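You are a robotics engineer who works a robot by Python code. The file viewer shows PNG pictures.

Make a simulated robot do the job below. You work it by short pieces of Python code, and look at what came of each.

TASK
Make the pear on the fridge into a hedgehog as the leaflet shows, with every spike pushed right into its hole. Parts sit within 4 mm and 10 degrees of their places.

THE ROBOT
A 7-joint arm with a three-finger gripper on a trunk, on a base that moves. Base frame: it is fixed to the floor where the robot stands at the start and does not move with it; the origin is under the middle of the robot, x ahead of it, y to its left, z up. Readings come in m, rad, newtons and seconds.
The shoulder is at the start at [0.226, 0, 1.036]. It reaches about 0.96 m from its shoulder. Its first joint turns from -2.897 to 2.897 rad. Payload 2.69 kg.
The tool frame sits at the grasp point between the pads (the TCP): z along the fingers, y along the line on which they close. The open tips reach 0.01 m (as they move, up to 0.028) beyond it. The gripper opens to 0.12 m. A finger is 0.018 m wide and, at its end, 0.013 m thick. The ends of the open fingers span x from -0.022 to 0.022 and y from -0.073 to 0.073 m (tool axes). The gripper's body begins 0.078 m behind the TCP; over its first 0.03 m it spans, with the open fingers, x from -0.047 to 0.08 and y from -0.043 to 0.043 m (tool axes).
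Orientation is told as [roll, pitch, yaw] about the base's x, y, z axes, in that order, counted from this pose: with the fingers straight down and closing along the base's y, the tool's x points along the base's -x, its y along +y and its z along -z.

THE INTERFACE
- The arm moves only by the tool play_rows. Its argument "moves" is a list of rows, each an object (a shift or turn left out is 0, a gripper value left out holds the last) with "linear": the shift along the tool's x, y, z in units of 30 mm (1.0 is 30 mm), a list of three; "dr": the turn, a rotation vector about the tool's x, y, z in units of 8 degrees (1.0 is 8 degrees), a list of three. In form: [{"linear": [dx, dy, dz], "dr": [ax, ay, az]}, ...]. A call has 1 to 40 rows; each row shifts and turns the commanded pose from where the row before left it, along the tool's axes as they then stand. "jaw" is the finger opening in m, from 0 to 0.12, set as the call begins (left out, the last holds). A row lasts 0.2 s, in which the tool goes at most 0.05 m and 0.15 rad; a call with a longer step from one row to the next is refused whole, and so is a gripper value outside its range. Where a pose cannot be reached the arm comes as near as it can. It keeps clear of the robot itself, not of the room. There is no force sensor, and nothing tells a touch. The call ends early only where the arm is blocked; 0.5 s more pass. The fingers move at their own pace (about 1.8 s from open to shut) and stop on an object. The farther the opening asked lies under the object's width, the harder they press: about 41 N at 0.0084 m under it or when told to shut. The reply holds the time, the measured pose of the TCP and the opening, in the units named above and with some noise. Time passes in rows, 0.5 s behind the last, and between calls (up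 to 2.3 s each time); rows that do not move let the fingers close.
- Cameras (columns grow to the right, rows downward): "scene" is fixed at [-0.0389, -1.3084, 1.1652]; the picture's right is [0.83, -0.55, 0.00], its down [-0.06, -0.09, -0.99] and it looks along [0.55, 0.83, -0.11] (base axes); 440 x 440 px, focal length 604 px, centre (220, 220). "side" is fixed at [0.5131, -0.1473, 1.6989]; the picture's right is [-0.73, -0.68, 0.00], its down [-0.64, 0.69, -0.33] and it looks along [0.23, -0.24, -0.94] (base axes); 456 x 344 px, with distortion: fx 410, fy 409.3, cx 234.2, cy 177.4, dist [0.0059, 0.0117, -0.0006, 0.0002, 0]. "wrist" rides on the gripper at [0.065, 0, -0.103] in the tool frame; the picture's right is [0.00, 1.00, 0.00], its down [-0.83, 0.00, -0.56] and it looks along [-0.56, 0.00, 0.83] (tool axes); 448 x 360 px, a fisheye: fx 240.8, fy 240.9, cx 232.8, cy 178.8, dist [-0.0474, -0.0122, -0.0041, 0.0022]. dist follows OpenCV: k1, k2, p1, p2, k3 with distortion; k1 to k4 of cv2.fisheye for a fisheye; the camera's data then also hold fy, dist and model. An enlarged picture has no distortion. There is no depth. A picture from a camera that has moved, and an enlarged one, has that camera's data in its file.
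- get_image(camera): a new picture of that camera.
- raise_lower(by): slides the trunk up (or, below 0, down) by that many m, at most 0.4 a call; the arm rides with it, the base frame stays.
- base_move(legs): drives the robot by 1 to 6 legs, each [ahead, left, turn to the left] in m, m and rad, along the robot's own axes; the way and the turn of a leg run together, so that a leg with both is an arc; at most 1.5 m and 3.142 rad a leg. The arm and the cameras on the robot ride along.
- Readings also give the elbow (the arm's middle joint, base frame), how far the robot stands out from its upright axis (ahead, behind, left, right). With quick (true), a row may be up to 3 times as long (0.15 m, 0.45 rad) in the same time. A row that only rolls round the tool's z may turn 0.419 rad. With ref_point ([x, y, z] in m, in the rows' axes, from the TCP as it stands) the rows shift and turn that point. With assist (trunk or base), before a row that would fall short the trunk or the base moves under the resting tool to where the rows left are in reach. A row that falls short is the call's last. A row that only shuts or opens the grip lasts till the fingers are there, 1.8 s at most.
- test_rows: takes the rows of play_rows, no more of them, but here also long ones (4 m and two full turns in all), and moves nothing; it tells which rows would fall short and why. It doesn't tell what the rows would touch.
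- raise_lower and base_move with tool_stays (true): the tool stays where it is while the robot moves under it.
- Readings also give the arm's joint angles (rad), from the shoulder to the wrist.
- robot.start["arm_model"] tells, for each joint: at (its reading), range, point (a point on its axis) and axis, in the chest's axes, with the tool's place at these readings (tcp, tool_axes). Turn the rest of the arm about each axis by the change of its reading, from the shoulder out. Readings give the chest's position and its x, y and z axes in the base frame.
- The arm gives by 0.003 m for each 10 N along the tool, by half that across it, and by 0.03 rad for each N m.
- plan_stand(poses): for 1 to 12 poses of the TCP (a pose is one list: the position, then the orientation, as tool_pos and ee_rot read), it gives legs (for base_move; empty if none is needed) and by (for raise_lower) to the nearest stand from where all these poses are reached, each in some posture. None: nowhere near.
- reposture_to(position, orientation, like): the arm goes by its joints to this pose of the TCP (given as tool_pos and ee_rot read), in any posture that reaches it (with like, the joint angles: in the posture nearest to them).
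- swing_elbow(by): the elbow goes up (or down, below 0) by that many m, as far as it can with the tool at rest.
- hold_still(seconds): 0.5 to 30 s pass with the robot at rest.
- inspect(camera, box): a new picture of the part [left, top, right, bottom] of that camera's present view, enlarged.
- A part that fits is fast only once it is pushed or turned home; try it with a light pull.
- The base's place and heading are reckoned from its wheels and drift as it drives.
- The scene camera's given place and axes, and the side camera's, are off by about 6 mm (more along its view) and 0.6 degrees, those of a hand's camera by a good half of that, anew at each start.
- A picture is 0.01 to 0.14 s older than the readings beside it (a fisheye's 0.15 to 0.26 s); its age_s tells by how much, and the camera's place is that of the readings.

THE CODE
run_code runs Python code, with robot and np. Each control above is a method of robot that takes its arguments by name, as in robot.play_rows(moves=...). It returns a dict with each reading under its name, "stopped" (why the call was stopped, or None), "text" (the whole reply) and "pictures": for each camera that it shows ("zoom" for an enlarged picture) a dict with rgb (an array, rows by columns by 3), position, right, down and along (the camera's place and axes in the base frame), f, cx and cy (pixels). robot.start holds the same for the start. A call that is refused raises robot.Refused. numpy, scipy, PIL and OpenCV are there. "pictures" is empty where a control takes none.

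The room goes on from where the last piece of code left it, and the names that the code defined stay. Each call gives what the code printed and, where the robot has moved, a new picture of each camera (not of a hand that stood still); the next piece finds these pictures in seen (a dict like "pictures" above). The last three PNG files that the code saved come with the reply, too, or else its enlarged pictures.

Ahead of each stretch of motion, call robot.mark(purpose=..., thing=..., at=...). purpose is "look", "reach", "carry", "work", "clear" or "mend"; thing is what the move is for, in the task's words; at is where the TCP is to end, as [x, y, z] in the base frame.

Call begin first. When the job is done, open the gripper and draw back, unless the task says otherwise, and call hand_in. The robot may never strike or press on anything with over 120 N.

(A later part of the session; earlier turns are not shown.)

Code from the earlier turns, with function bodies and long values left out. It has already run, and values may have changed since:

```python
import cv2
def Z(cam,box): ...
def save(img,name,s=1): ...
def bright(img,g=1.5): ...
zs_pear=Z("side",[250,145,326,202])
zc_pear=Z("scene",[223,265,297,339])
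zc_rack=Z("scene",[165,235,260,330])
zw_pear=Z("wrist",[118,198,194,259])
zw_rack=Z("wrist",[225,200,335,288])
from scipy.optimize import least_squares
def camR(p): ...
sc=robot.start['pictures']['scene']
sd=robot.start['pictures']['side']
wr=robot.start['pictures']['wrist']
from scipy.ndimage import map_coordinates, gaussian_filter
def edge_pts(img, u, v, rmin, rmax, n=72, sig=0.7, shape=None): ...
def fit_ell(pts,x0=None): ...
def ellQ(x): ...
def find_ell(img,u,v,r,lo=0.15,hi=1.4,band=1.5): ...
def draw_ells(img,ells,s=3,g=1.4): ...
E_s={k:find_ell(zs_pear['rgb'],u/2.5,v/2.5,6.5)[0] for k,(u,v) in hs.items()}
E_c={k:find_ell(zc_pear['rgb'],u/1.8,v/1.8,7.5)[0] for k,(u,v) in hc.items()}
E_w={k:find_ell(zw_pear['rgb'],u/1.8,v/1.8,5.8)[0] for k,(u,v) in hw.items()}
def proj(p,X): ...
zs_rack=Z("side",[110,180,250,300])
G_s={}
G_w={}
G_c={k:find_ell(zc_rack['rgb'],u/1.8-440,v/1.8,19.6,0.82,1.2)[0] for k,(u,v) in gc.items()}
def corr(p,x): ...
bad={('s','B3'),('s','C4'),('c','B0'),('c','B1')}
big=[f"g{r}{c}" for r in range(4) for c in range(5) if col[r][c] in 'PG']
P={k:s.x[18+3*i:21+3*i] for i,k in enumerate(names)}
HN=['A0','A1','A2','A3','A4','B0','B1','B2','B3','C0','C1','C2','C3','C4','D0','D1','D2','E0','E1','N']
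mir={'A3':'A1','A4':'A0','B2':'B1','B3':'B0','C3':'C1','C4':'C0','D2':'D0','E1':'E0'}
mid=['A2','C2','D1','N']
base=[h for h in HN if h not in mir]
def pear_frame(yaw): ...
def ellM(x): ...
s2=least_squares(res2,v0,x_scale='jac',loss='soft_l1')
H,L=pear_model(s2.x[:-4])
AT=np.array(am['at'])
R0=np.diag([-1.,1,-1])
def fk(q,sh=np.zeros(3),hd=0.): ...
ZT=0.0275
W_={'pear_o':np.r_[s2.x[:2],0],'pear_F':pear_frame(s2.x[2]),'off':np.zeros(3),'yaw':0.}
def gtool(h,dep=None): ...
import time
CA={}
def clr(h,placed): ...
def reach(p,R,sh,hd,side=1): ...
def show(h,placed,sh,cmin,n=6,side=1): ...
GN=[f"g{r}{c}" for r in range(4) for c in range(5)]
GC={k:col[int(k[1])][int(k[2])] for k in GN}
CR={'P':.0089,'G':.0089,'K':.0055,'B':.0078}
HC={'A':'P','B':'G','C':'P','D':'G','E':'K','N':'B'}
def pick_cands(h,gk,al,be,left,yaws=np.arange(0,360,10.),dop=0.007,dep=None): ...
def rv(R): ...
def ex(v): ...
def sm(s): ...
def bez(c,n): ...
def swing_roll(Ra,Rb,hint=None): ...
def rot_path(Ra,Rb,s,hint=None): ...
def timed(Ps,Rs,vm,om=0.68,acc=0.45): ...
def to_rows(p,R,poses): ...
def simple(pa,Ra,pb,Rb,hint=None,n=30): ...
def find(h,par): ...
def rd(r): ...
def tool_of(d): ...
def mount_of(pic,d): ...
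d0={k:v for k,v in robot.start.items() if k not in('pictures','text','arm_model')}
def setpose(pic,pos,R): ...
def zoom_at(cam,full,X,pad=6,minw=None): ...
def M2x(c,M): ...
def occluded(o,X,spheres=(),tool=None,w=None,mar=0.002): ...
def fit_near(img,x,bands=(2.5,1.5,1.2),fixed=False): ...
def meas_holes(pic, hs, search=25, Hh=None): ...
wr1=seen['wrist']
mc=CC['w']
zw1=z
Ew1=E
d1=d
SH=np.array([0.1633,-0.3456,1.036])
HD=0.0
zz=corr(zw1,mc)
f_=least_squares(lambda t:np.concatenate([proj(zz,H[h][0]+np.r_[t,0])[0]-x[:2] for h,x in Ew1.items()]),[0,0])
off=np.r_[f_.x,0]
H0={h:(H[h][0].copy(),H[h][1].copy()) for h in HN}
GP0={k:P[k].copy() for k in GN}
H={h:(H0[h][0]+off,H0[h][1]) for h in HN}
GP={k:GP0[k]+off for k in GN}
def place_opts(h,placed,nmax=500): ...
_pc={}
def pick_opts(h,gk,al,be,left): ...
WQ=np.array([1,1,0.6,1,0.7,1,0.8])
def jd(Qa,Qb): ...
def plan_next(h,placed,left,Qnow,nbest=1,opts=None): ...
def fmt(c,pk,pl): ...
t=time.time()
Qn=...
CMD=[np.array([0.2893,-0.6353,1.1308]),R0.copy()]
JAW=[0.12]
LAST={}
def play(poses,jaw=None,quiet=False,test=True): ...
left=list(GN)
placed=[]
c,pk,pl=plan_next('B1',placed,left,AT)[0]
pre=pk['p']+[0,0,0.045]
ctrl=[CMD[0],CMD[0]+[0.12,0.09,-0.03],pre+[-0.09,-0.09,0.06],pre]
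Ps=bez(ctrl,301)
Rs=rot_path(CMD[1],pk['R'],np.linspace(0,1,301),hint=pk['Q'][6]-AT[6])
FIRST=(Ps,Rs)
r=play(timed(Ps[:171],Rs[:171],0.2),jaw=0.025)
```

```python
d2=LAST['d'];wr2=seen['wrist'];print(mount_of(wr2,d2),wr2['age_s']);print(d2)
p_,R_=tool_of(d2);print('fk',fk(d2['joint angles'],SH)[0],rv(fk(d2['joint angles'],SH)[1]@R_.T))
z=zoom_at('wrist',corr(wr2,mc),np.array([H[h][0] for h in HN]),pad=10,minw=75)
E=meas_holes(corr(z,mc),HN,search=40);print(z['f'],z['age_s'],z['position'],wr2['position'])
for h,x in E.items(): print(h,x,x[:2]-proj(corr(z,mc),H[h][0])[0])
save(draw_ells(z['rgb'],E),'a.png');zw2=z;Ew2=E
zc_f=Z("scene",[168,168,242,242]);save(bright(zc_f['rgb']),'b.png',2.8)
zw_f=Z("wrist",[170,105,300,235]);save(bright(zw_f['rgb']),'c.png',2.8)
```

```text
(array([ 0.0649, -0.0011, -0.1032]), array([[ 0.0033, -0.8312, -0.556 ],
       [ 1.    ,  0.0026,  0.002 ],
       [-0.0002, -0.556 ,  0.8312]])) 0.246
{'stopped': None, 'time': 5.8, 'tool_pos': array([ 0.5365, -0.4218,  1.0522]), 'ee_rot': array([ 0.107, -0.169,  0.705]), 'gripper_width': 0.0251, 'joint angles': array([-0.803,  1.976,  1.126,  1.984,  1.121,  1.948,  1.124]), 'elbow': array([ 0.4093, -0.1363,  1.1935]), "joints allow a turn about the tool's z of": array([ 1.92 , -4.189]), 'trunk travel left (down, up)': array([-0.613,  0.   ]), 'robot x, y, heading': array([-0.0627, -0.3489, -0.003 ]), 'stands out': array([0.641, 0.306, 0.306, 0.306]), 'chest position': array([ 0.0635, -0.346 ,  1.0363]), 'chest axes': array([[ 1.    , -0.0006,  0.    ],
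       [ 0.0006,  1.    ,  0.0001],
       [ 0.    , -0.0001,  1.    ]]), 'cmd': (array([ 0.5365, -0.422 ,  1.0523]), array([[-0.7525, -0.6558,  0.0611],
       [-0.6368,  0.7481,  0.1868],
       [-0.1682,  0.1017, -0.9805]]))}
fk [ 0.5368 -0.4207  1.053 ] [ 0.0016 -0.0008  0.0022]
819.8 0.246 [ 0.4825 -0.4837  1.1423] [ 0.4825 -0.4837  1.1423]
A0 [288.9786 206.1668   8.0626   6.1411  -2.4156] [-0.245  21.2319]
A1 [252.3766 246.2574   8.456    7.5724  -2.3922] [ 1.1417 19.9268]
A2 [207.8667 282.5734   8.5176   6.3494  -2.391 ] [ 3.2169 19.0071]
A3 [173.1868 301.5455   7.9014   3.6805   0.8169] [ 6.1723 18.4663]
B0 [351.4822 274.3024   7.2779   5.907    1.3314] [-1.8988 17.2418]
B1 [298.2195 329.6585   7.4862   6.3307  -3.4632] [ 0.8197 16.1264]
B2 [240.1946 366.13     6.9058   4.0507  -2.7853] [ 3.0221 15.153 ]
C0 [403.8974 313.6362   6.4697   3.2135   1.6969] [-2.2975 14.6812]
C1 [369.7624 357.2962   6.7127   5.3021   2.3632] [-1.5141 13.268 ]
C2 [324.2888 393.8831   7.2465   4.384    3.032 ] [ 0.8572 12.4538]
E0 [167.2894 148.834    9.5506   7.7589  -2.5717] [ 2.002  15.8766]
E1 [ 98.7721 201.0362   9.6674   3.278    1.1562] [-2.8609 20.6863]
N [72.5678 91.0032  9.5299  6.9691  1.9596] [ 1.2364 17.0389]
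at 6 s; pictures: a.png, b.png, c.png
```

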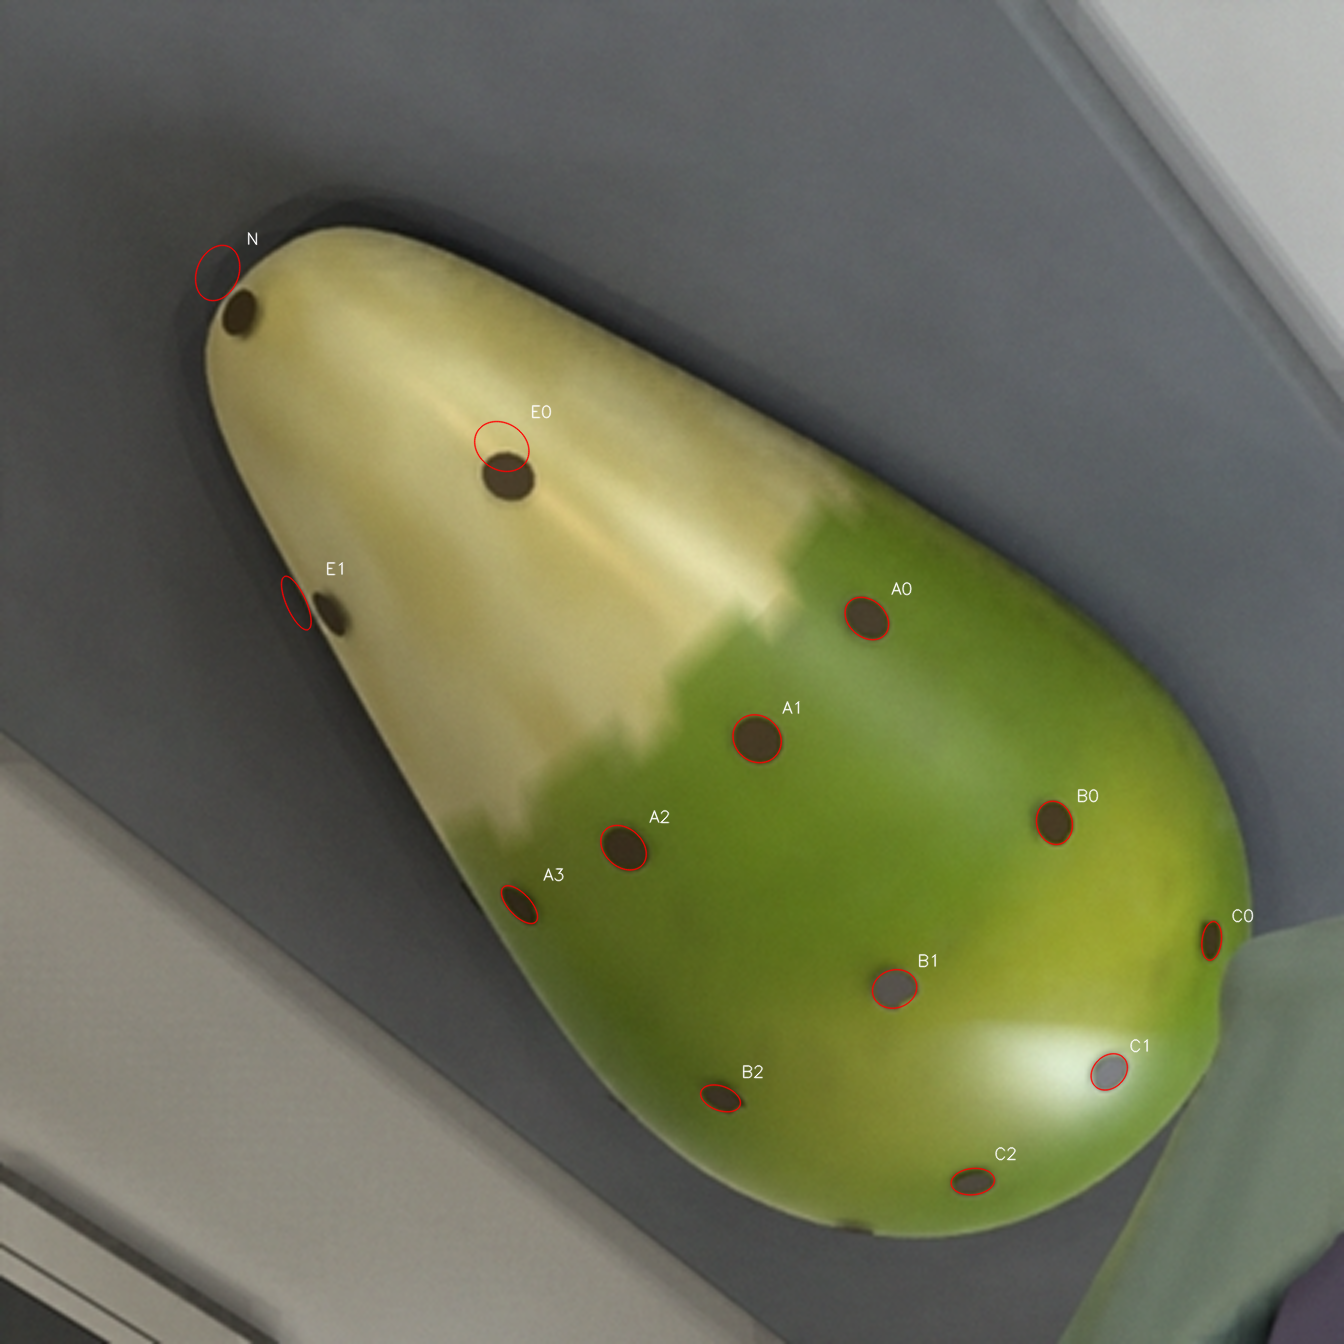

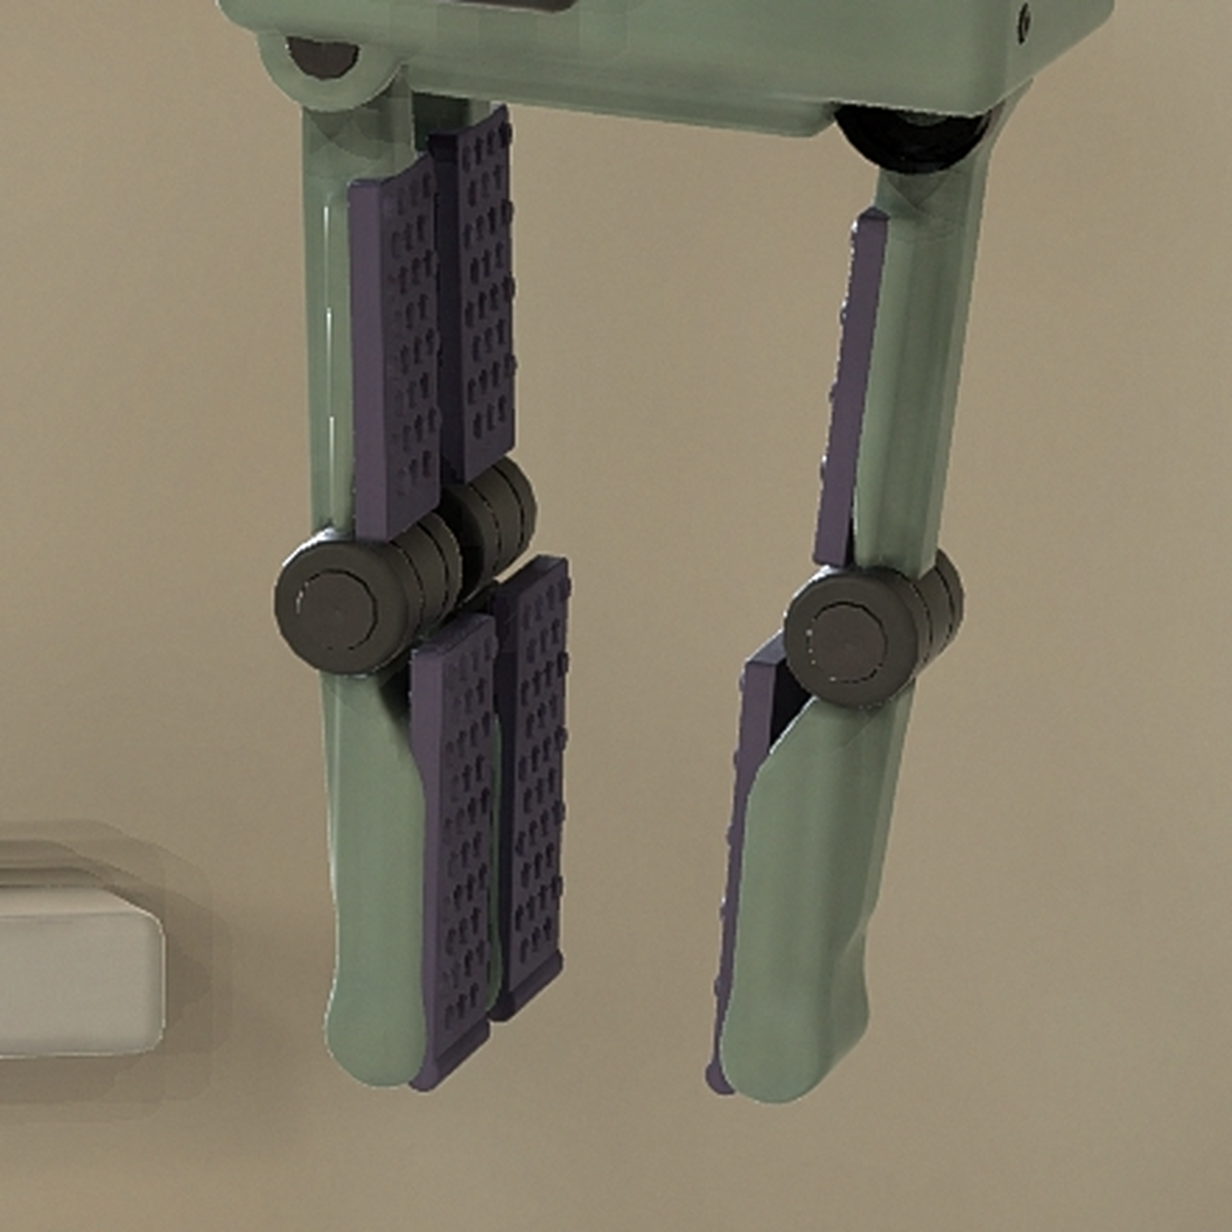

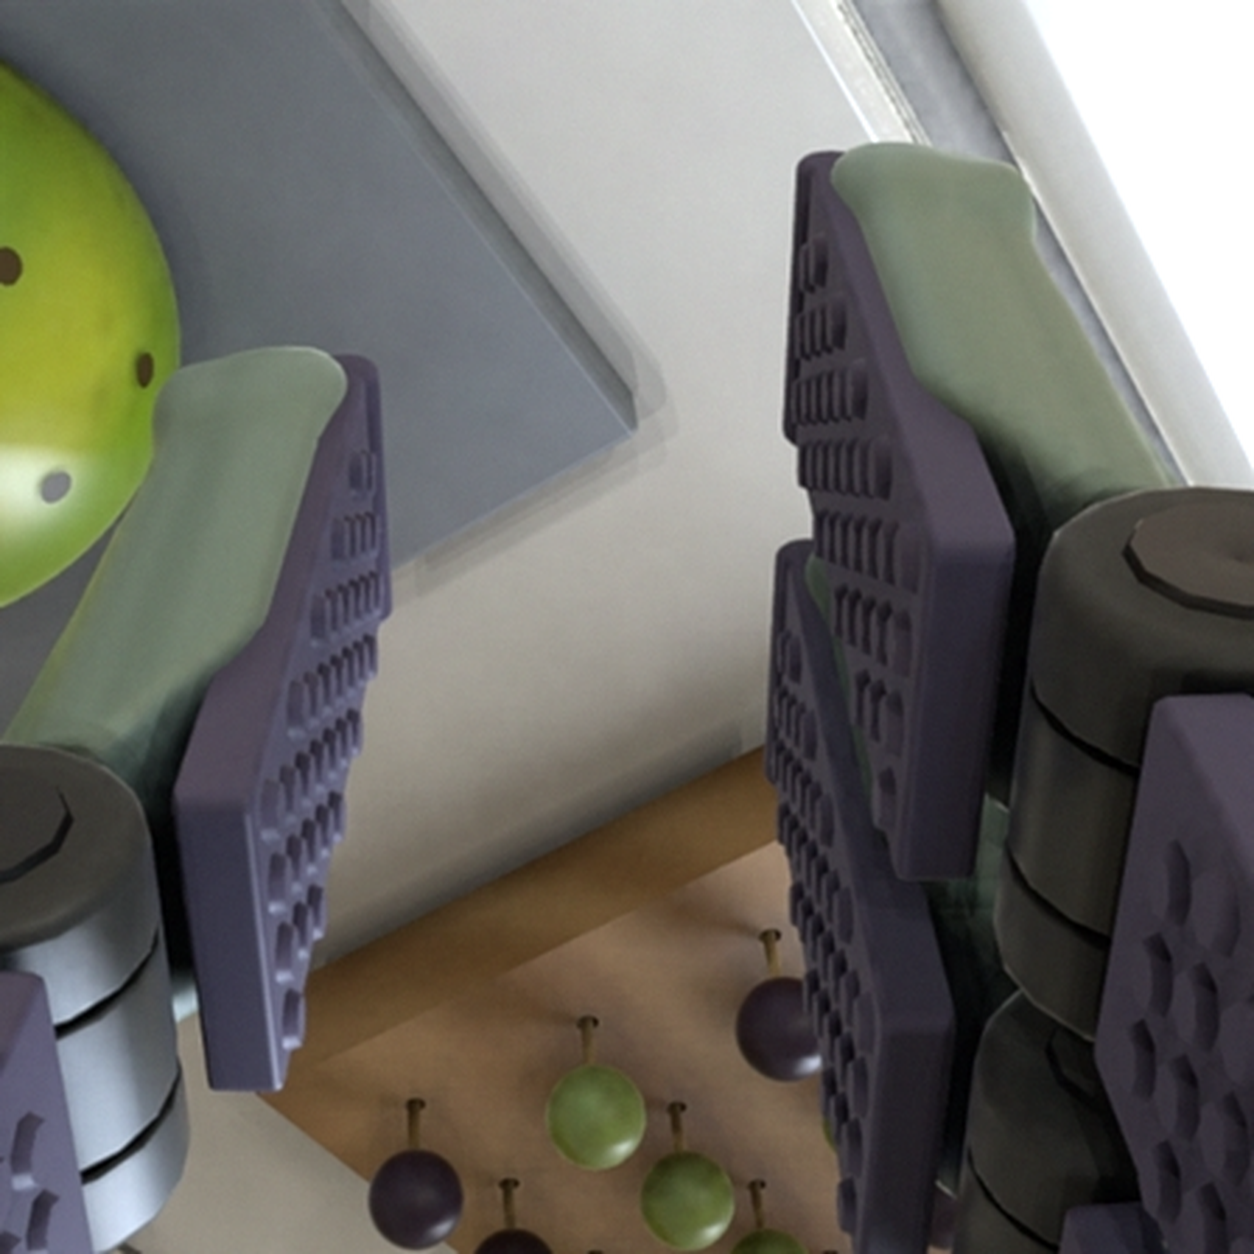

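```python
from scipy.sparse import lil_matrix
MP0=np.array([0.065,0,-0.103]);a_=np.arctan2(0.5555,0.8315);MR0=np.array([[0,-np.cos(a_),-np.sin(a_)],[1,0,0],[0,-np.sin(a_),np.cos(a_)]])
MRg=mount_of(wr,d0)[1]  # given mount rotation (noisy)
def fit_near(img,x,bands=(2.5,1.5,1.2),minc=1.0):
    x=x.copy()
    for b in bands:
        pts,st=edge_pts(img,x[0],x[1],-b,b,shape=ellQ(x),n=60)
        if len(pts)<25: return None,9,0
        k=st>0.1*minc*2.0
        if k.sum()<25: return None,9,0
        pts=pts[k];x,e=fit_ell(pts,x)
    dlt=pts-x[:2];q=np.sqrt(np.einsum('ni,ij,nj->n',dlt,ellQ(x),dlt));rs=np.abs(q-1)*np.linalg.norm(dlt,axis=1)/q
    return x,e,(rs<0.5).sum()/60
def nrm(pic,uv): return (np.asarray(uv)-[pic['cx'],pic['cy']])/pic['f']
def cone(pic,x):
    t=np.linspace(0,2*np.pi,24,endpoint=False);uv=x[:2]+np.c_[np.cos(t),np.sin(t)]@ellM(x)
    D=np.c_[nrm(pic,uv),np.ones(24)];D/=np.linalg.norm(D,axis=1)[:,None]
    a=np.linalg.lstsq(D,np.ones(24),rcond=None)[0];n=np.linalg.norm(a);return a/n,np.arccos(1/n)
def best_tool(d,pic=None):
    p,R=tool_of(d);pf,Rf=fk(d['joint angles'],SH)[:2]
    return p,R
def mkview(kind,d=None):
    v=dict(kind=kind,obs=[])
    if d is not None: v['p'],v['R']=tool_of(d);v['d']=d
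    return v
def add_h(v,pic,E,sg=0.2):
    for h,x in E.items(): v['obs'].append((h,nrm(pic,x[:2]),(sg*(2.5 if h in('B1','B2') else 1))/pic['f']));v.setdefault('ell',[]).append((h,{k:pic[k] for k in('f','cx','cy')},x))
def add_g(v,pic,E,sg=0.3):
    for k,x in E.items():
        a,th=cone(pic,x);v['obs'].append((k,a[:2]/a[2],sg/pic['f']));v.setdefault('rad',[]).append((k,th))
vs=mkview('side');add_h(vs,zs_pear,{k:x for k,x in E_s.items() if ('s',k) not in bad});add_g(vs,zs_rack,G_s);vs['p'],vs['R']=np.array(sd['position']),camR(sd)
vc=mkview('scene');add_h(vc,zc_pear,{k:x for k,x in E_c.items() if ('c',k) not in bad});add_g(vc,zc_rack,G_c);vc['p'],vc['R']=np.array(sc['position']),camR(sc)
v0=mkview('start',d0);add_h(v0,zw_pear,E_w);add_g(v0,zw_rack,G_w)
v1=mkview('w',d1);add_h(v1,zw1,Ew1)
v2=mkview('w',d2);add_h(v2,zw2,{k:x for k,x in Ew2.items() if k not in('N','E0','E1')})
add_h(v2,zw2,{k:find_ell(zw2['rgb'],u/3,v/3,8)[0] for k,(u,v) in {'N':(240,313),'E0':(508,476),'E1':(330,614)}.items()})
add_g(v2,zw_f,{k:find_ell(zw_f['rgb'],u/2.8,v/2.8,17.5,0.75,1.25)[0] for k,(u,v) in {'g20':(596,1116),'g30':(416,1198),'g21':(687,1199)}.items()},0.4)
VIEWS=[vs,vc,v0,v1,v2]
def pear_pos(v):
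    F=pear_frame(v[2]);l=v[3:].reshape(-1,3).copy();D={}
    for i,h in enumerate(base):
        a=l[i].copy()
        if h in mid: a[1]=0
        D[h]=a
    for h,b in mir.items(): D[h]=D[b]*[1,-1,1]
    return np.array([D[h] for h in HN])@F.T+[v[0],v[1],0]
ST=dict(pear=np.r_[s2.x[:2]+off[:2],s2.x[2],np.concatenate([L[h][0] for h in base])],gp=np.array([GP[k] for k in GN]),mount=np.zeros(6))
LN={h:L[h][1].copy() for h in HN}
def mount(x=None):
    x=ST['mount'] if x is None else x;return MP0+x[:3],MR0@ex(x[3:])
def view_pose(v,x,mx=None):
    p=v['p']+x[:3];R=ex(x[3:])@v['R']
    if v['kind'] in('side','scene'): return p,R
    mp,mR=mount(mx);return p+R@mp,R@mR
PID={k:i for i,k in enumerate(HN+GN)};bigi=[GN.index(k) for k in big]
def run_ba(verbose=True):
    nP=len(ST['pear']);x0=np.r_[ST['pear'],ST['gp'].ravel(),ST['mount'],np.concatenate([v.get('x',np.zeros(6)) for v in VIEWS])];o1=nP+60;o2=o1+6
    OB=[(np.array([PID[o[0]] for o in v['obs']]),np.array([o[1] for o in v['obs']]),np.array([o[2] for o in v['obs']])) for v in VIEWS]
    def vres(i,x):
        v=VIEWS[i];X=np.vstack([pear_pos(x[:nP]),x[nP:o1].reshape(-1,3)]);xv=x[o2+6*i:o2+6*i+6]
        p,R=view_pose(v,xv,x[o1:o2]);Y=(X[OB[i][0]]-p)@R;e=((Y[:,:2]/Y[:,2:]-OB[i][1])/OB[i][2][:,None]).ravel()
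        s_={'side':[.01,.01,.01,.008,.008,.01],'scene':[.01,.01,.01,.008,.008,.01],'start':[.01,.01,.0005,.0015,.0015,.008],'w':[.0005]*3+[.0015]*3}[v['kind']]
        return np.r_[e,xv/s_]
    def f(x):
        z_=x[nP:o1].reshape(-1,3)[bigi,2];l=x[3:nP].reshape(-1,3)
        return np.concatenate([vres(i,x) for i in range(len(VIEWS))]+[(z_-z_.mean())/0.0002,x[o1:o1+3]/0.003,x[o1+3:o2]/0.005,[l[base.index('C2'),0]*1e4],[l[base.index(h),1]*1e3 for h in mid]])
    s=least_squares(f,x0,x_scale=0.001,loss='soft_l1',max_nfev=25)
    x=s.x;ST['pear']=x[:nP];ST['gp']=x[nP:o1].reshape(-1,3);ST['mount']=x[o1:o2]
    Cv=np.linalg.pinv(s.jac.T@s.jac);sg=np.sqrt(np.diag(Cv))
    for i,v in enumerate(VIEWS):
        v['x']=x[o2+6*i:o2+6*i+6];e=vres(i,x)[:-6]
        if verbose: print(i,v['kind'],np.round(v['x']*1000,1),'rms %.2f max %.1f n %d'%(np.sqrt(np.mean(e**2)),np.abs(e).max(),len(e)//2))
    print('mount',np.round(ST['mount']*1000,2),'+-',np.round(sg[o1:o2]*1000,2),'pear',ST['pear'][:3],ST['pear'][3+3*base.index('C2')+2],'+-',np.round(sg[:3]*1000,2))
    sync()
def sync():
    global H,GP
    X=pear_pos(ST['pear']);F=pear_frame(ST['pear'][2]);H={h:(X[i],F@LN[h]) for i,h in enumerate(HN)};GP={k:ST['gp'][i] for i,k in enumerate(GN)}
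    W_['off']=H['C2'][0]-H0['C2'][0];W_['pear_o']=np.r_[ST['pear'][:2],W_['off'][2]];W_['pear_F']=F
run_ba();print(W_['off'],GP['g20']-GP0['g20'],np.linalg.norm(GP['g34']-GP['g30'])/4,np.linalg.norm(GP['g30']-GP['g00'])/3)
print(rv(MR0.T@MRg),rv(MR0.T@mount_of(wr1,d1)[1]),rv(MR0.T@mount_of(wr2,d2)[1]))
```

```text
0 side [ 0.7 -2.1  2.4 -1.5 -1.4 -3. ] rms 0.89 max 2.4 n 36
1 scene [ 4.7 -3.   1.6  1.  -2.5 -5.6] rms 1.56 max 3.7 n 11
2 start [ 2.1 -1.9 -1.9 -1.4  0.9  0.8] rms 1.13 max 5.2 n 32
3 w [-0.4  2.3 -0.2  0.6  0.3  0.8] rms 1.56 max 5.5 n 10
4 w [-3.3 -2.   1.  -0.4  0.5 -1.3] rms 4.82 max 13.9 n 16
mount [ 2.72  1.54  0.88  2.14 -0.48 -0.77] +- [3.59 3.19 2.95 2.16 3.1  3.5 ] pear [ 0.6503 -0.4148 -1.8859] 0.921455092729746 +- [5.03 4.23 4.27]
[ 0.0006 -0.005  -0.0005] [-0.0003 -0.0059  0.    ] 0.03332897096373543 0.03949131972666632
[ 0.002   0.0037 -0.0036] [ 0.0032  0.0033 -0.0041] [-0.0006  0.002  -0.0026]
at 6 s; pictures: none, as the robot has not moved
```

```python
def allX(): return {**{h:H[h][0] for h in HN},**GP}
def pnp(v,keys=None):
    X=allX();ob=[o for o in v['obs'] if keys is None or o[0] in keys]
    def f(x):
        p,R=view_pose(v,x);Y=(np.array([X[o[0]] for o in ob])-p)@R
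        return ((Y[:,:2]/Y[:,2:]-np.array([o[1] for o in ob]))/np.array([o[2] for o in ob])[:,None]).ravel()
    s=least_squares(f,np.zeros(6),x_scale=0.001);return s.x,{o[0]:np.round(e,1) for o,e in zip(ob,s.fun.reshape(-1,2))}
print(pnp(v2));print(pnp(v2,HN));print(pnp(v1))
print(zw2['f'],zw2['cx'],zw2['cy'],zw_f['f'],zw_f['cx'],zw_f['cy'])
r=robot.get_image(camera='wrist');w3=r['pictures']['wrist'];print(w3['age_s'],w3['position'],np.abs(w3['rgb'].astype(int)-wr2['rgb']).mean())
for k in ('B0','C0','C1','g20','g30'):
    o=[o for o in v2['obs'] if o[0]==k][0];print(k,proj(dict(wr2,position=np.zeros(3),right=[1,0,0],down=[0,1,0],along=[0,0,1]),np.r_[o[1],1]))
for k,(u,v) in {'C0':(145,370),'C1':(55,486)}.items():
    x=find_ell(zw_f['rgb'],u/2.8,v/2.8,5.5)[0];print(k,nrm(zw_f,x[:2]),[o[1] for o in v2['obs'] if o[0]==k])
save(bright(wr2['rgb'][60:280,80:300]),'a.png',6)
```

```text
(array([-0.0037,  0.0004,  0.0024, -0.0108,  0.0023, -0.0129]), {'A0': array([-0.5, -1. ]), 'A1': array([-0.2,  2.3]), 'A2': array([1.1, 2.7]), 'A3': array([-2.5,  1.2]), 'B0': array([-2.4, -2.3]), 'B1': array([-0.7,  0. ]), 'B2': array([ 1., -0.]), 'C0': array([-0.4, -2.8]), 'C1': array([0.9, 0.8]), 'C2': array([0.6, 1.2]), 'N': array([ 3.5, -1.7]), 'E0': array([ 1.1, -0.4]), 'E1': array([-1.7,  0.1]), 'g20': array([-0.6, -0.1]), 'g30': array([ 0.1, -1. ]), 'g21': array([1. , 0.8])})
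(array([-0.004 ,  0.0006,  0.0021, -0.0116,  0.0003, -0.0138]), {'A0': array([-0.7, -1. ]), 'A1': array([-0.6,  2.4]), 'A2': array([0.9, 2.7]), 'A3': array([-2.2,  1. ]), 'B0': array([-2.5, -2.2]), 'B1': array([-0.8,  0.1]), 'B2': array([ 1. , -0.1]), 'C0': array([ 0. , -2.9]), 'C1': array([1. , 0.9]), 'C2': array([0.8, 1.1]), 'N': array([ 3.5, -1.7]), 'E0': array([ 0.8, -0.4]), 'E1': array([-1.4, -0. ])})
(array([ 0.004 ,  0.0002, -0.0021,  0.0074,  0.0043,  0.0062]), {'A0': array([-0.1, -0. ]), 'A1': array([0.4, 1.2]), 'A2': array([-1. ,  1.8]), 'B0': array([-1.7, -1.3]), 'B1': array([-0.1,  0.4]), 'B2': array([-0.6,  0.7]), 'C0': array([ 0.6, -1.1]), 'C1': array([0.5, 0.1]), 'E0': array([ 0.4, -0.2]), 'N': array([ 1.3, -1.1])})
819.8 577.3 444.2 775.6 215.7 255.8
0.246 [ 0.4825 -0.4837  1.1423] 7.229150132275132
B0 [[169.2684 130.9811]]
C0 [[183.1699 141.4154]]
C1 [[173.5111 153.9632]]
g20 [[232.1269 222.6826]]
g30 [[212.4141 231.3196]]
C0 [-0.2116 -0.1596] [array([-0.2115, -0.1593])]
C1 [-0.253  -0.1058] [array([-0.2532, -0.106 ])]
at 6 s; pictures: a.png
```

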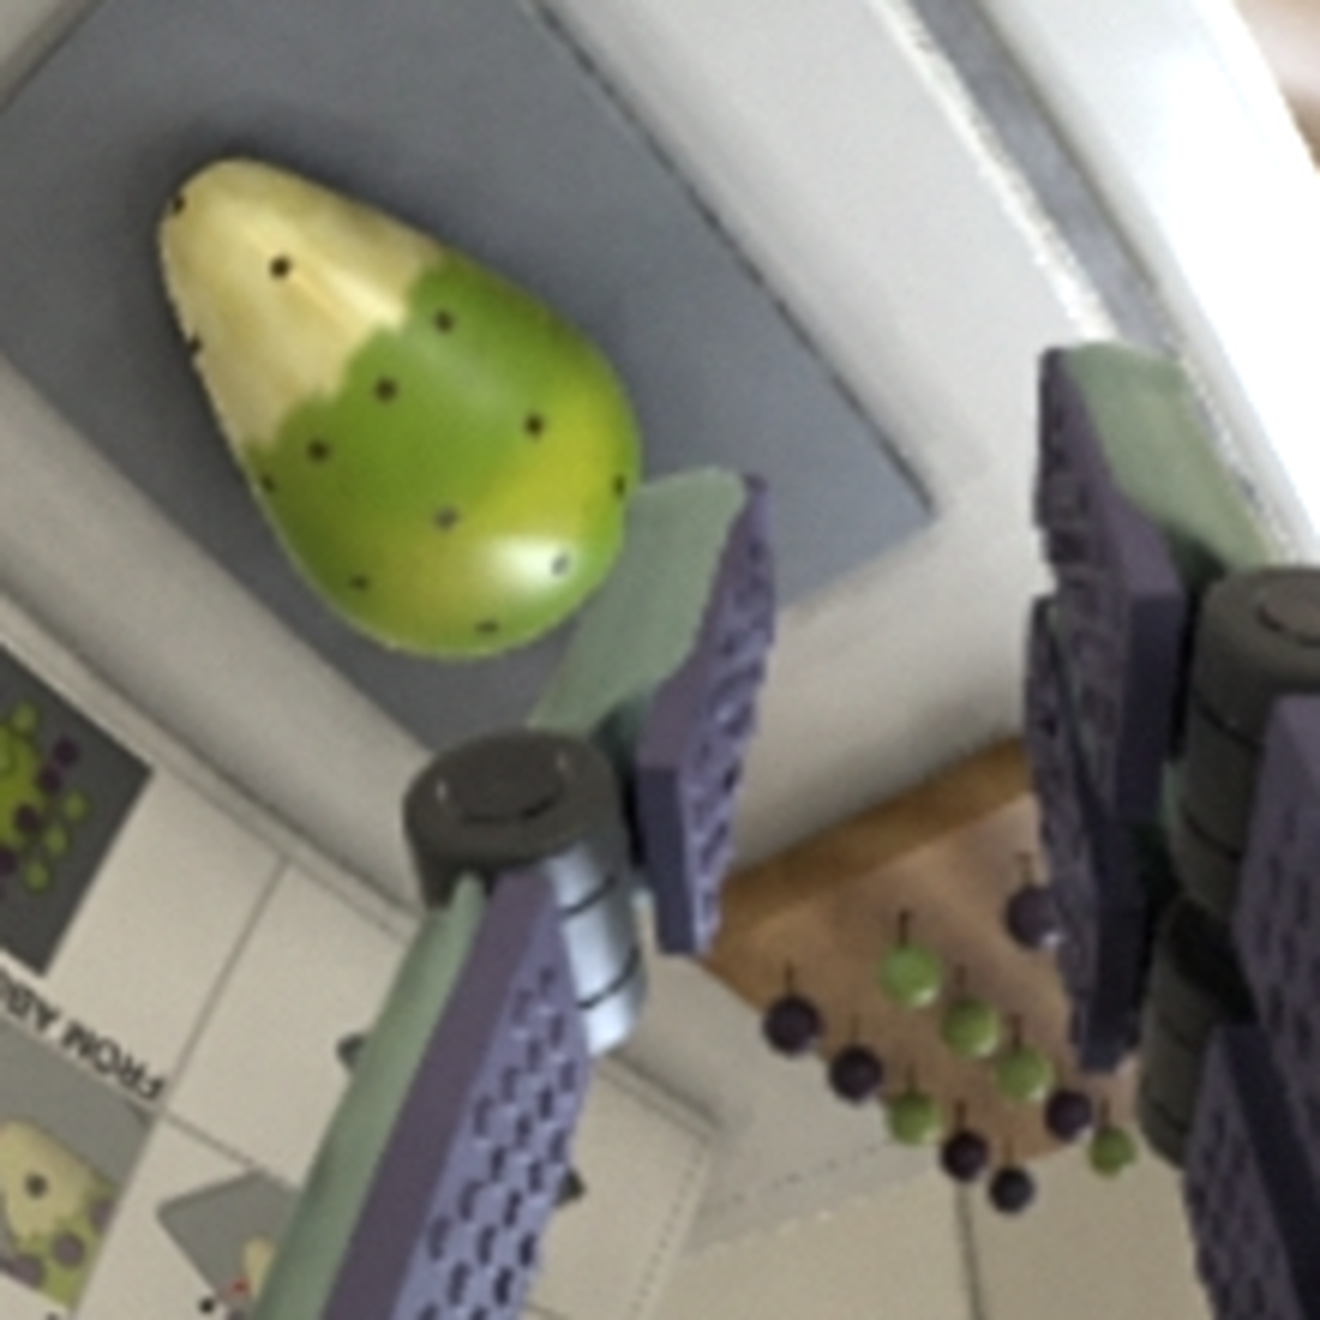

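```python
a=w3['rgb'].astype(float);b=wr2['rgb'].astype(float);print(a.mean((0,1)),b.mean((0,1)))
print(cv2.phaseCorrelate(a[70:180,90:190,1],b[70:180,90:190,1]))
def run_ba(verbose=True,loss='linear'):
    nP=len(ST['pear']);x0=np.r_[ST['pear'],ST['gp'].ravel(),ST['mount'],np.concatenate([v.get('x',np.zeros(6)) for v in VIEWS])];o1=nP+60;o2=o1+6
    OB=[(np.array([PID[o[0]] for o in v['obs']]),np.array([o[1] for o in v['obs']]),np.array([o[2] for o in v['obs']])) for v in VIEWS]
    SG={'side':[.01,.01,.01,.008,.008,.01],'scene':[.01,.01,.01,.008,.008,.01],'start':[.01,.01,.0005,.0015,.0015,.008],'w':[.0005]*3+[.0015]*3,'lag':[.004]*3+[.015]*3}
    def allp(x): return np.vstack([pear_pos(x[:nP]),x[nP:o1].reshape(-1,3)])
    def vres(i,x,X):
        v=VIEWS[i];xv=x[o2+6*i:o2+6*i+6]
        p,R=view_pose(v,xv,x[o1:o2]);Y=(X[OB[i][0]]-p)@R;e=((Y[:,:2]/Y[:,2:]-OB[i][1])/OB[i][2][:,None]).ravel()
        return np.r_[e,xv/SG[v['kind']]]
    def f(x):
        X=allp(x);z_=x[nP:o1].reshape(-1,3)[bigi,2];l=x[3:nP].reshape(-1,3)
        return np.concatenate([vres(i,x,X) for i in range(len(VIEWS))]+[(z_-z_.mean())/0.0002,x[o1:o1+3]/0.003,x[o1+3:o2]/0.005,[l[base.index('C2'),0]*1e4],[l[base.index(h),1]*1e3 for h in mid]])
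    x=x0.copy();ns=[2*len(o[0])+6 for o in OB];st_=np.r_[0,np.cumsum(ns)]
    for it in range(6):
        e=f(x);J=np.zeros((len(e),len(x)));X=allp(x)
        for j in range(o2): y=x.copy();y[j]+=1e-6;J[:,j]=(f(y)-e)/1e-6
        for i in range(len(VIEWS)):
            for j in range(6): y=x.copy();y[o2+6*i+j]+=1e-6;J[st_[i]:st_[i+1],o2+6*i+j]=(vres(i,y,X)-e[st_[i]:st_[i+1]])/1e-6
        wt=np.ones(len(e)) if it<2 else 1/np.sqrt(np.maximum(1,np.abs(e)/2))
        A=(J*wt[:,None]).T@(J*wt[:,None]);x=x-np.linalg.solve(A,(J*wt[:,None]).T@(e*wt))
    ST['pear']=x[:nP];ST['gp']=x[nP:o1].reshape(-1,3);ST['mount']=x[o1:o2];sg=np.sqrt(np.diag(np.linalg.inv(A)));X=allp(x)
    for i,v in enumerate(VIEWS):
        v['x']=x[o2+6*i:o2+6*i+6];e=vres(i,x,X)[:-6]
        if verbose: print(i,v['kind'],np.round(v['x']*1000,1),'rms %.2f max %.1f n %d'%(np.sqrt(np.mean(e**2)),np.abs(e).max(),len(e)//2))
    print('mount',np.round(ST['mount']*1000,2),'+-',np.round(sg[o1:o2]*1000,2),'pear',ST['pear'][:3],ST['pear'][3+3*base.index('C2')+2],'+-',np.round(sg[:3]*1000,2))
    sync()
run_ba();print(W_['off'],GP['g20']-GP0['g20'],np.linalg.norm(GP['g34']-GP['g30'])/4,np.linalg.norm(GP['g30']-GP['g00'])/3)
v2['kind']='lag'
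run_ba();print(W_['off'],GP['g20']-GP0['g20'],np.linalg.norm(GP['g34']-GP['g30'])/4,np.linalg.norm(GP['g30']-GP['g00'])/3)
```

```text
[89.4387 87.5036 78.6558] [96.9679 94.8849 85.3785]
((0.025805825546562744, 0.08224734678644552), 1.0022139346782022)
0 side [ 1.1  2.3 10.3  2.8 -5.8  2.1] rms 0.32 max 0.8 n 36
1 scene [ 13.8 -14.7  -6.9   5.1  -3.1   3.3] rms 0.37 max 0.9 n 11
2 start [ 2.2 -1.9 -0.7  3.2 -0.  10.8] rms 0.39 max 1.0 n 32
3 w [-0.1  0.1  0.2  0.7 -0.5  3.1] rms 0.78 max 1.6 n 10
4 w [ 0.1 -0.   0.5 -6.5 -0.4 -9.7] rms 0.71 max 1.6 n 16
mount [-0.75  1.75  0.65  9.97  3.2   1.38] +- [1.67 2.2  2.74 1.51 2.32 2.64] pear [ 0.658  -0.4109 -1.8797] 0.9150755987362634 +- [2.6  2.14 3.34]
[ 0.0082 -0.0012 -0.0069] [ 0.0075  0.0011 -0.0066] 0.03400824635808012 0.04001811527120439
0 side [ 0.7 -0.1  8.   1.3 -6.2 -6. ] rms 0.29 max 1.0 n 36
1 scene [ 7.7 -4.3 -2.2  2.5 -3.1 -5.3] rms 0.32 max 0.8 n 11
2 start [ 3.1 -2.9 -0.1 -0.4  0.7  3.1] rms 0.34 max 0.8 n 32
3 w [ 0.   0.   0.1  1.  -0.1  0.2] rms 0.49 max 1.3 n 10
4 lag [ -1.9   0.2   2.6 -13.8  -1.7 -19.8] rms 0.64 max 1.4 n 16
mount [0.19 1.22 0.5  7.58 5.32 2.06] +- [2.53 2.56 2.77 1.89 2.61 3.28] pear [ 0.6547 -0.4136 -1.8876] 0.9192234384735495 +- [4.26 3.3  3.97]
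[ 0.0049 -0.0039 -0.0027] [ 0.0052 -0.0034 -0.0027] 0.03375670824303085 0.03974839412880763
at 6 s; pictures: none, as the robot has not moved
```

```python
def rest(poses,n=2): return poses+[poses[-1]]*n
gt=gtool('B1');tgt=GP[pk['g']]-pk['R']@gt
Ps,Rs=FIRST;Ps2=Ps[170:]+np.linspace(0,1,131)[:,None]*(tgt+[0,0,0.04]-Ps[-1])
robot.mark(purpose="reach",thing="green grape spike",at=[float(a) for a in tgt])
r=play(rest(timed(Ps2,Rs[170:],0.2)))
def cam_now(pic,d=None,x=None):
    p,R=tool_of(d or LAST['d'])
    if x is not None: p=p+x[:3];R=ex(x[3:])@R
    mp,mR=mount();return setpose(pic,p+R@mp,R@mR)
def fixed_cam(pic,which):
    v=vs if which=='side' else vc;return setpose(pic,*view_pose(v,v['x']))
```

```text
t 8.0 rows 11 stop None err(mm) [-2.   0.8 -1.3] rot(mrad) [ 3.3  3.9 -1.1] w 25.1 q [-0.89  1.88  1.46  1.66  1.57  1.81  1.14] chest [ 0.0634 -0.3459  1.0363]
at 8 s; pictures: scene, wrist, side
```

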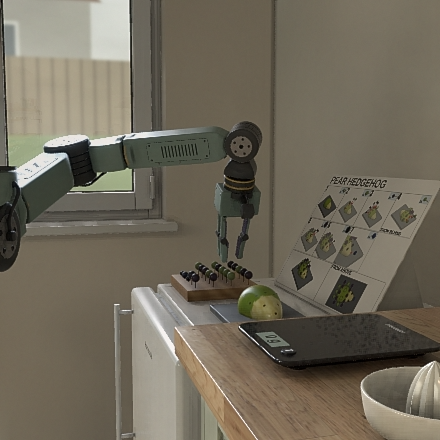

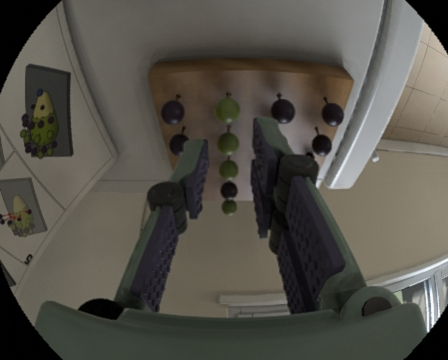

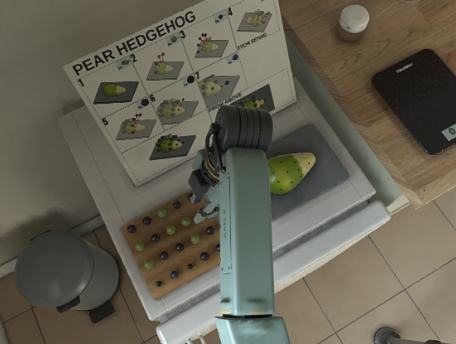

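```python
def sph_ell(pic,c,r_):
    o=np.array(pic['position']);v=c-o;D=np.linalg.norm(v);v/=D;a=np.cross(v,[0.1,0.2,1]);a/=np.linalg.norm(a);b=np.cross(v,a)
    t=np.linspace(0,2*np.pi,24,endpoint=False);k=r_/np.sqrt(D*D-r_*r_)
    uv=proj(pic,o+v+k*(np.cos(t)[:,None]*a+np.sin(t)[:,None]*b));return fit_ell(uv)[0]
def meas_sph(pic,items,search=20,frmin=0.6):
    # items: name -> (centre, radius); common shift search on edge strength, then per-ellipse fit
    img=pic['rgb'];hh,ww=img.shape[:2];im=gaussian_filter(img.astype(float),(1.2,1.2,0));gy,gx=np.gradient(im,axis=(0,1));pr={}
    for k,(c,r_) in items.items():
        x=sph_ell(pic,c,r_)
        if min(x[:2])>0.8*x[2] and x[0]<ww-0.8*x[2] and x[1]<hh-0.8*x[2]: pr[k]=x
    if not pr: return {}
    t=np.linspace(0,2*np.pi,40,endpoint=False);cs=np.c_[np.cos(t),np.sin(t)]
    def score(x,g):
        DX,DY=np.meshgrid(g,g);uv=x[:2]+cs@ellM(x);X=uv[:,0,None]+DX.ravel()-.5;Y=uv[:,1,None]+DY.ravel()-.5
        e=sum((map_coordinates(gx[...,c],[Y,X],order=1)*cs[:,:1]+map_coordinates(gy[...,c],[Y,X],order=1)*cs[:,1:])**2 for c in range(3))
        return (e**0.25).sum(0),np.c_[DX.ravel(),DY.ravel()]
    g=np.arange(-search,search+.1,1.);tot=0
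    for x in pr.values(): s_,dxy=score(x,g);tot=tot+s_
    off=dxy[np.argmax(tot)];out={}
    for k,x in pr.items():
        x0=x.copy();x0[:2]+=off;s_,dxy=score(x0,np.arange(-4,4.1,0.5));x0[:2]+=dxy[np.argmax(s_)]
        y,e,fr=fit_near(img,x0,bands=(2.5,1.8,1.5))
        if y is not None and fr>frmin and np.abs(ellM(y)-ellM(x)).max()<0.7+0.07*x[2]: out[k]=y
    return out
def vis_sph(o,k,items,tool,w):
    c,r_=items[k];v=c-o;v/=np.linalg.norm(v);a=np.cross(v,[0.1,0.2,1]);a/=np.linalg.norm(a);b=np.cross(v,a)
    oth=[it for kk,it in items.items() if kk!=k];t=np.linspace(0,2*np.pi,8,endpoint=False)
    return np.mean([not occluded(o,c+r_*(np.cos(u)*a+np.sin(u)*b),oth,tool,w,mar=0.0005) for u in t])
def look_rack(target,left,kind='w',show='a.png',extra=True):
    d=LAST['d'];full=cam_now(robot.get_image(camera='wrist')['pictures']['wrist']);items={k:(GP[k],CR[GC[k]]*1.01) for k in left}
    o=full['position'];tool=tool_of(d);vis={k:items[k] for k in left if vis_sph(o,k,items,tool,d['gripper_width'])>0.7}
    v=mkview(kind,d);ims=[];todo=sorted(vis,key=lambda k:np.linalg.norm(GP[k]-GP[target]))
    for it in range(3 if extra else 1):
        if not todo: break
        u0=proj(full,GP[todo[0]])[0];grp=[k for k in todo if np.abs(proj(full,GP[k])[0]-u0).max()<62]
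        z=zoom_at('wrist',full,np.array([GP[k] for k in grp]),pad=22,minw=75);zc=cam_now(z)
        E=meas_sph(zc,{k:vis[k] for k in grp},search=22);add_g(v,z,E,0.35);ims.append(draw_ells(z['rgb'],E,s=1,g=1.3));todo=[k for k in todo if k not in grp]
    if show: save(np.hstack(ims),show,1.3)
    return v
v3=look_rack(pk['g'],left);print(pnp(v3));VIEWS.append(v3);run_ba()
print(W_['off'],GP['g20']-GP0['g20'],np.linalg.norm(GP['g34']-GP['g30'])/4,np.linalg.norm(GP['g30']-GP['g00'])/3)
print(mount_of(seen['wrist'],LAST['d'])[0],rv(MR0.T@mount_of(seen['wrist'],LAST['d'])[1]))
p_,R_=tool_of(LAST['d']);print('fk',fk(LAST['d']['joint angles'],SH)[0]-p_,rv(fk(LAST['d']['joint angles'],SH)[1]@R_.T))
def draw_pts(img,pic,X,s=1,c=(255,0,0),rad=2):
    for u in proj(pic,X): cv2.circle(img,(int((u[0]*s-.5)*16),int((u[1]*s-.5)*16)),rad*16,c,-1,cv2.LINE_AA,4)
    return img
def tipc(w): return np.array([[x,y,ZT] for x,y in((.009,-w/2),(-.009,-w/2),(.022,w/2),(.004,w/2),(-.004,w/2),(-.022,w/2))])
def up(z,s,g=1.4): return cv2.resize(bright(z['rgb'],g),None,fx=s,fy=s,interpolation=cv2.INTER_CUBIC)
zc_f3=Z("scene",[195,218,269,292]);save(draw_pts(up(zc_f3,2.6),fixed_cam(zc_f3,'scene'),p_+tipc(0.025)@R_.T,2.6),'b.png')
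zw_f3=Z("wrist",[170,90,300,220]);save(draw_pts(up(zw_f3,2.6),cam_now(zw_f3),p_+tipc(0.025)@R_.T,2.6),'c.png')
```

```text
(array([ 0.0011,  0.0005,  0.0018,  0.0009,  0.0004, -0.0008]), {'g20': array([0.9, 0.5]), 'g21': array([-0.7, -0.2]), 'g10': array([1., 0.]), 'g30': array([-1.1, -0.2]), 'g22': array([-0.2, -0.2]), 'g00': array([0.3, 0.8]), 'g01': array([-1. , -0.7]), 'g23': array([-0.6, -1.5]), 'g24': array([1.3, 1.5])})
0 side [ 1.7  0.1  9.   1.1 -5.9 -4.1] rms 0.31 max 1.1 n 36
1 scene [  8.2 -10.4  -3.4   2.   -3.   -3.5] rms 0.33 max 0.9 n 11
2 start [ 2.6 -1.3 -0.4 -0.3  0.8  3.8] rms 0.34 max 0.8 n 32
3 w [-0.1  0.   0.   0.8  0.2  0.7] rms 0.50 max 1.2 n 10
4 lag [ -2.9   0.2   2.  -13.5  -1.3 -19. ] rms 0.66 max 1.4 n 16
5 w [ 0.1 -0.   0.3  0.4  0.2 -0.3] rms 0.20 max 0.4 n 9
mount [-0.38 -1.32  1.38  8.03  5.77  0.95] +- [1.62 1.78 2.69 1.36 2.17 2.41] pear [ 0.6566 -0.4146 -1.8859] 0.9164315518089449 +- [1.58 1.85 3.13]
[ 0.0068 -0.0048 -0.0055] [ 0.0071 -0.0034 -0.0057] 0.033913949404618324 0.0399209188605659
[ 0.0641  0.0004 -0.1042] [ 0.0003 -0.0001 -0.0027]
fk [-0.0004  0.001   0.0011] [ 0.0002 -0.0016 -0.0005]
at 8 s; pictures: a.png, b.png, c.png
```

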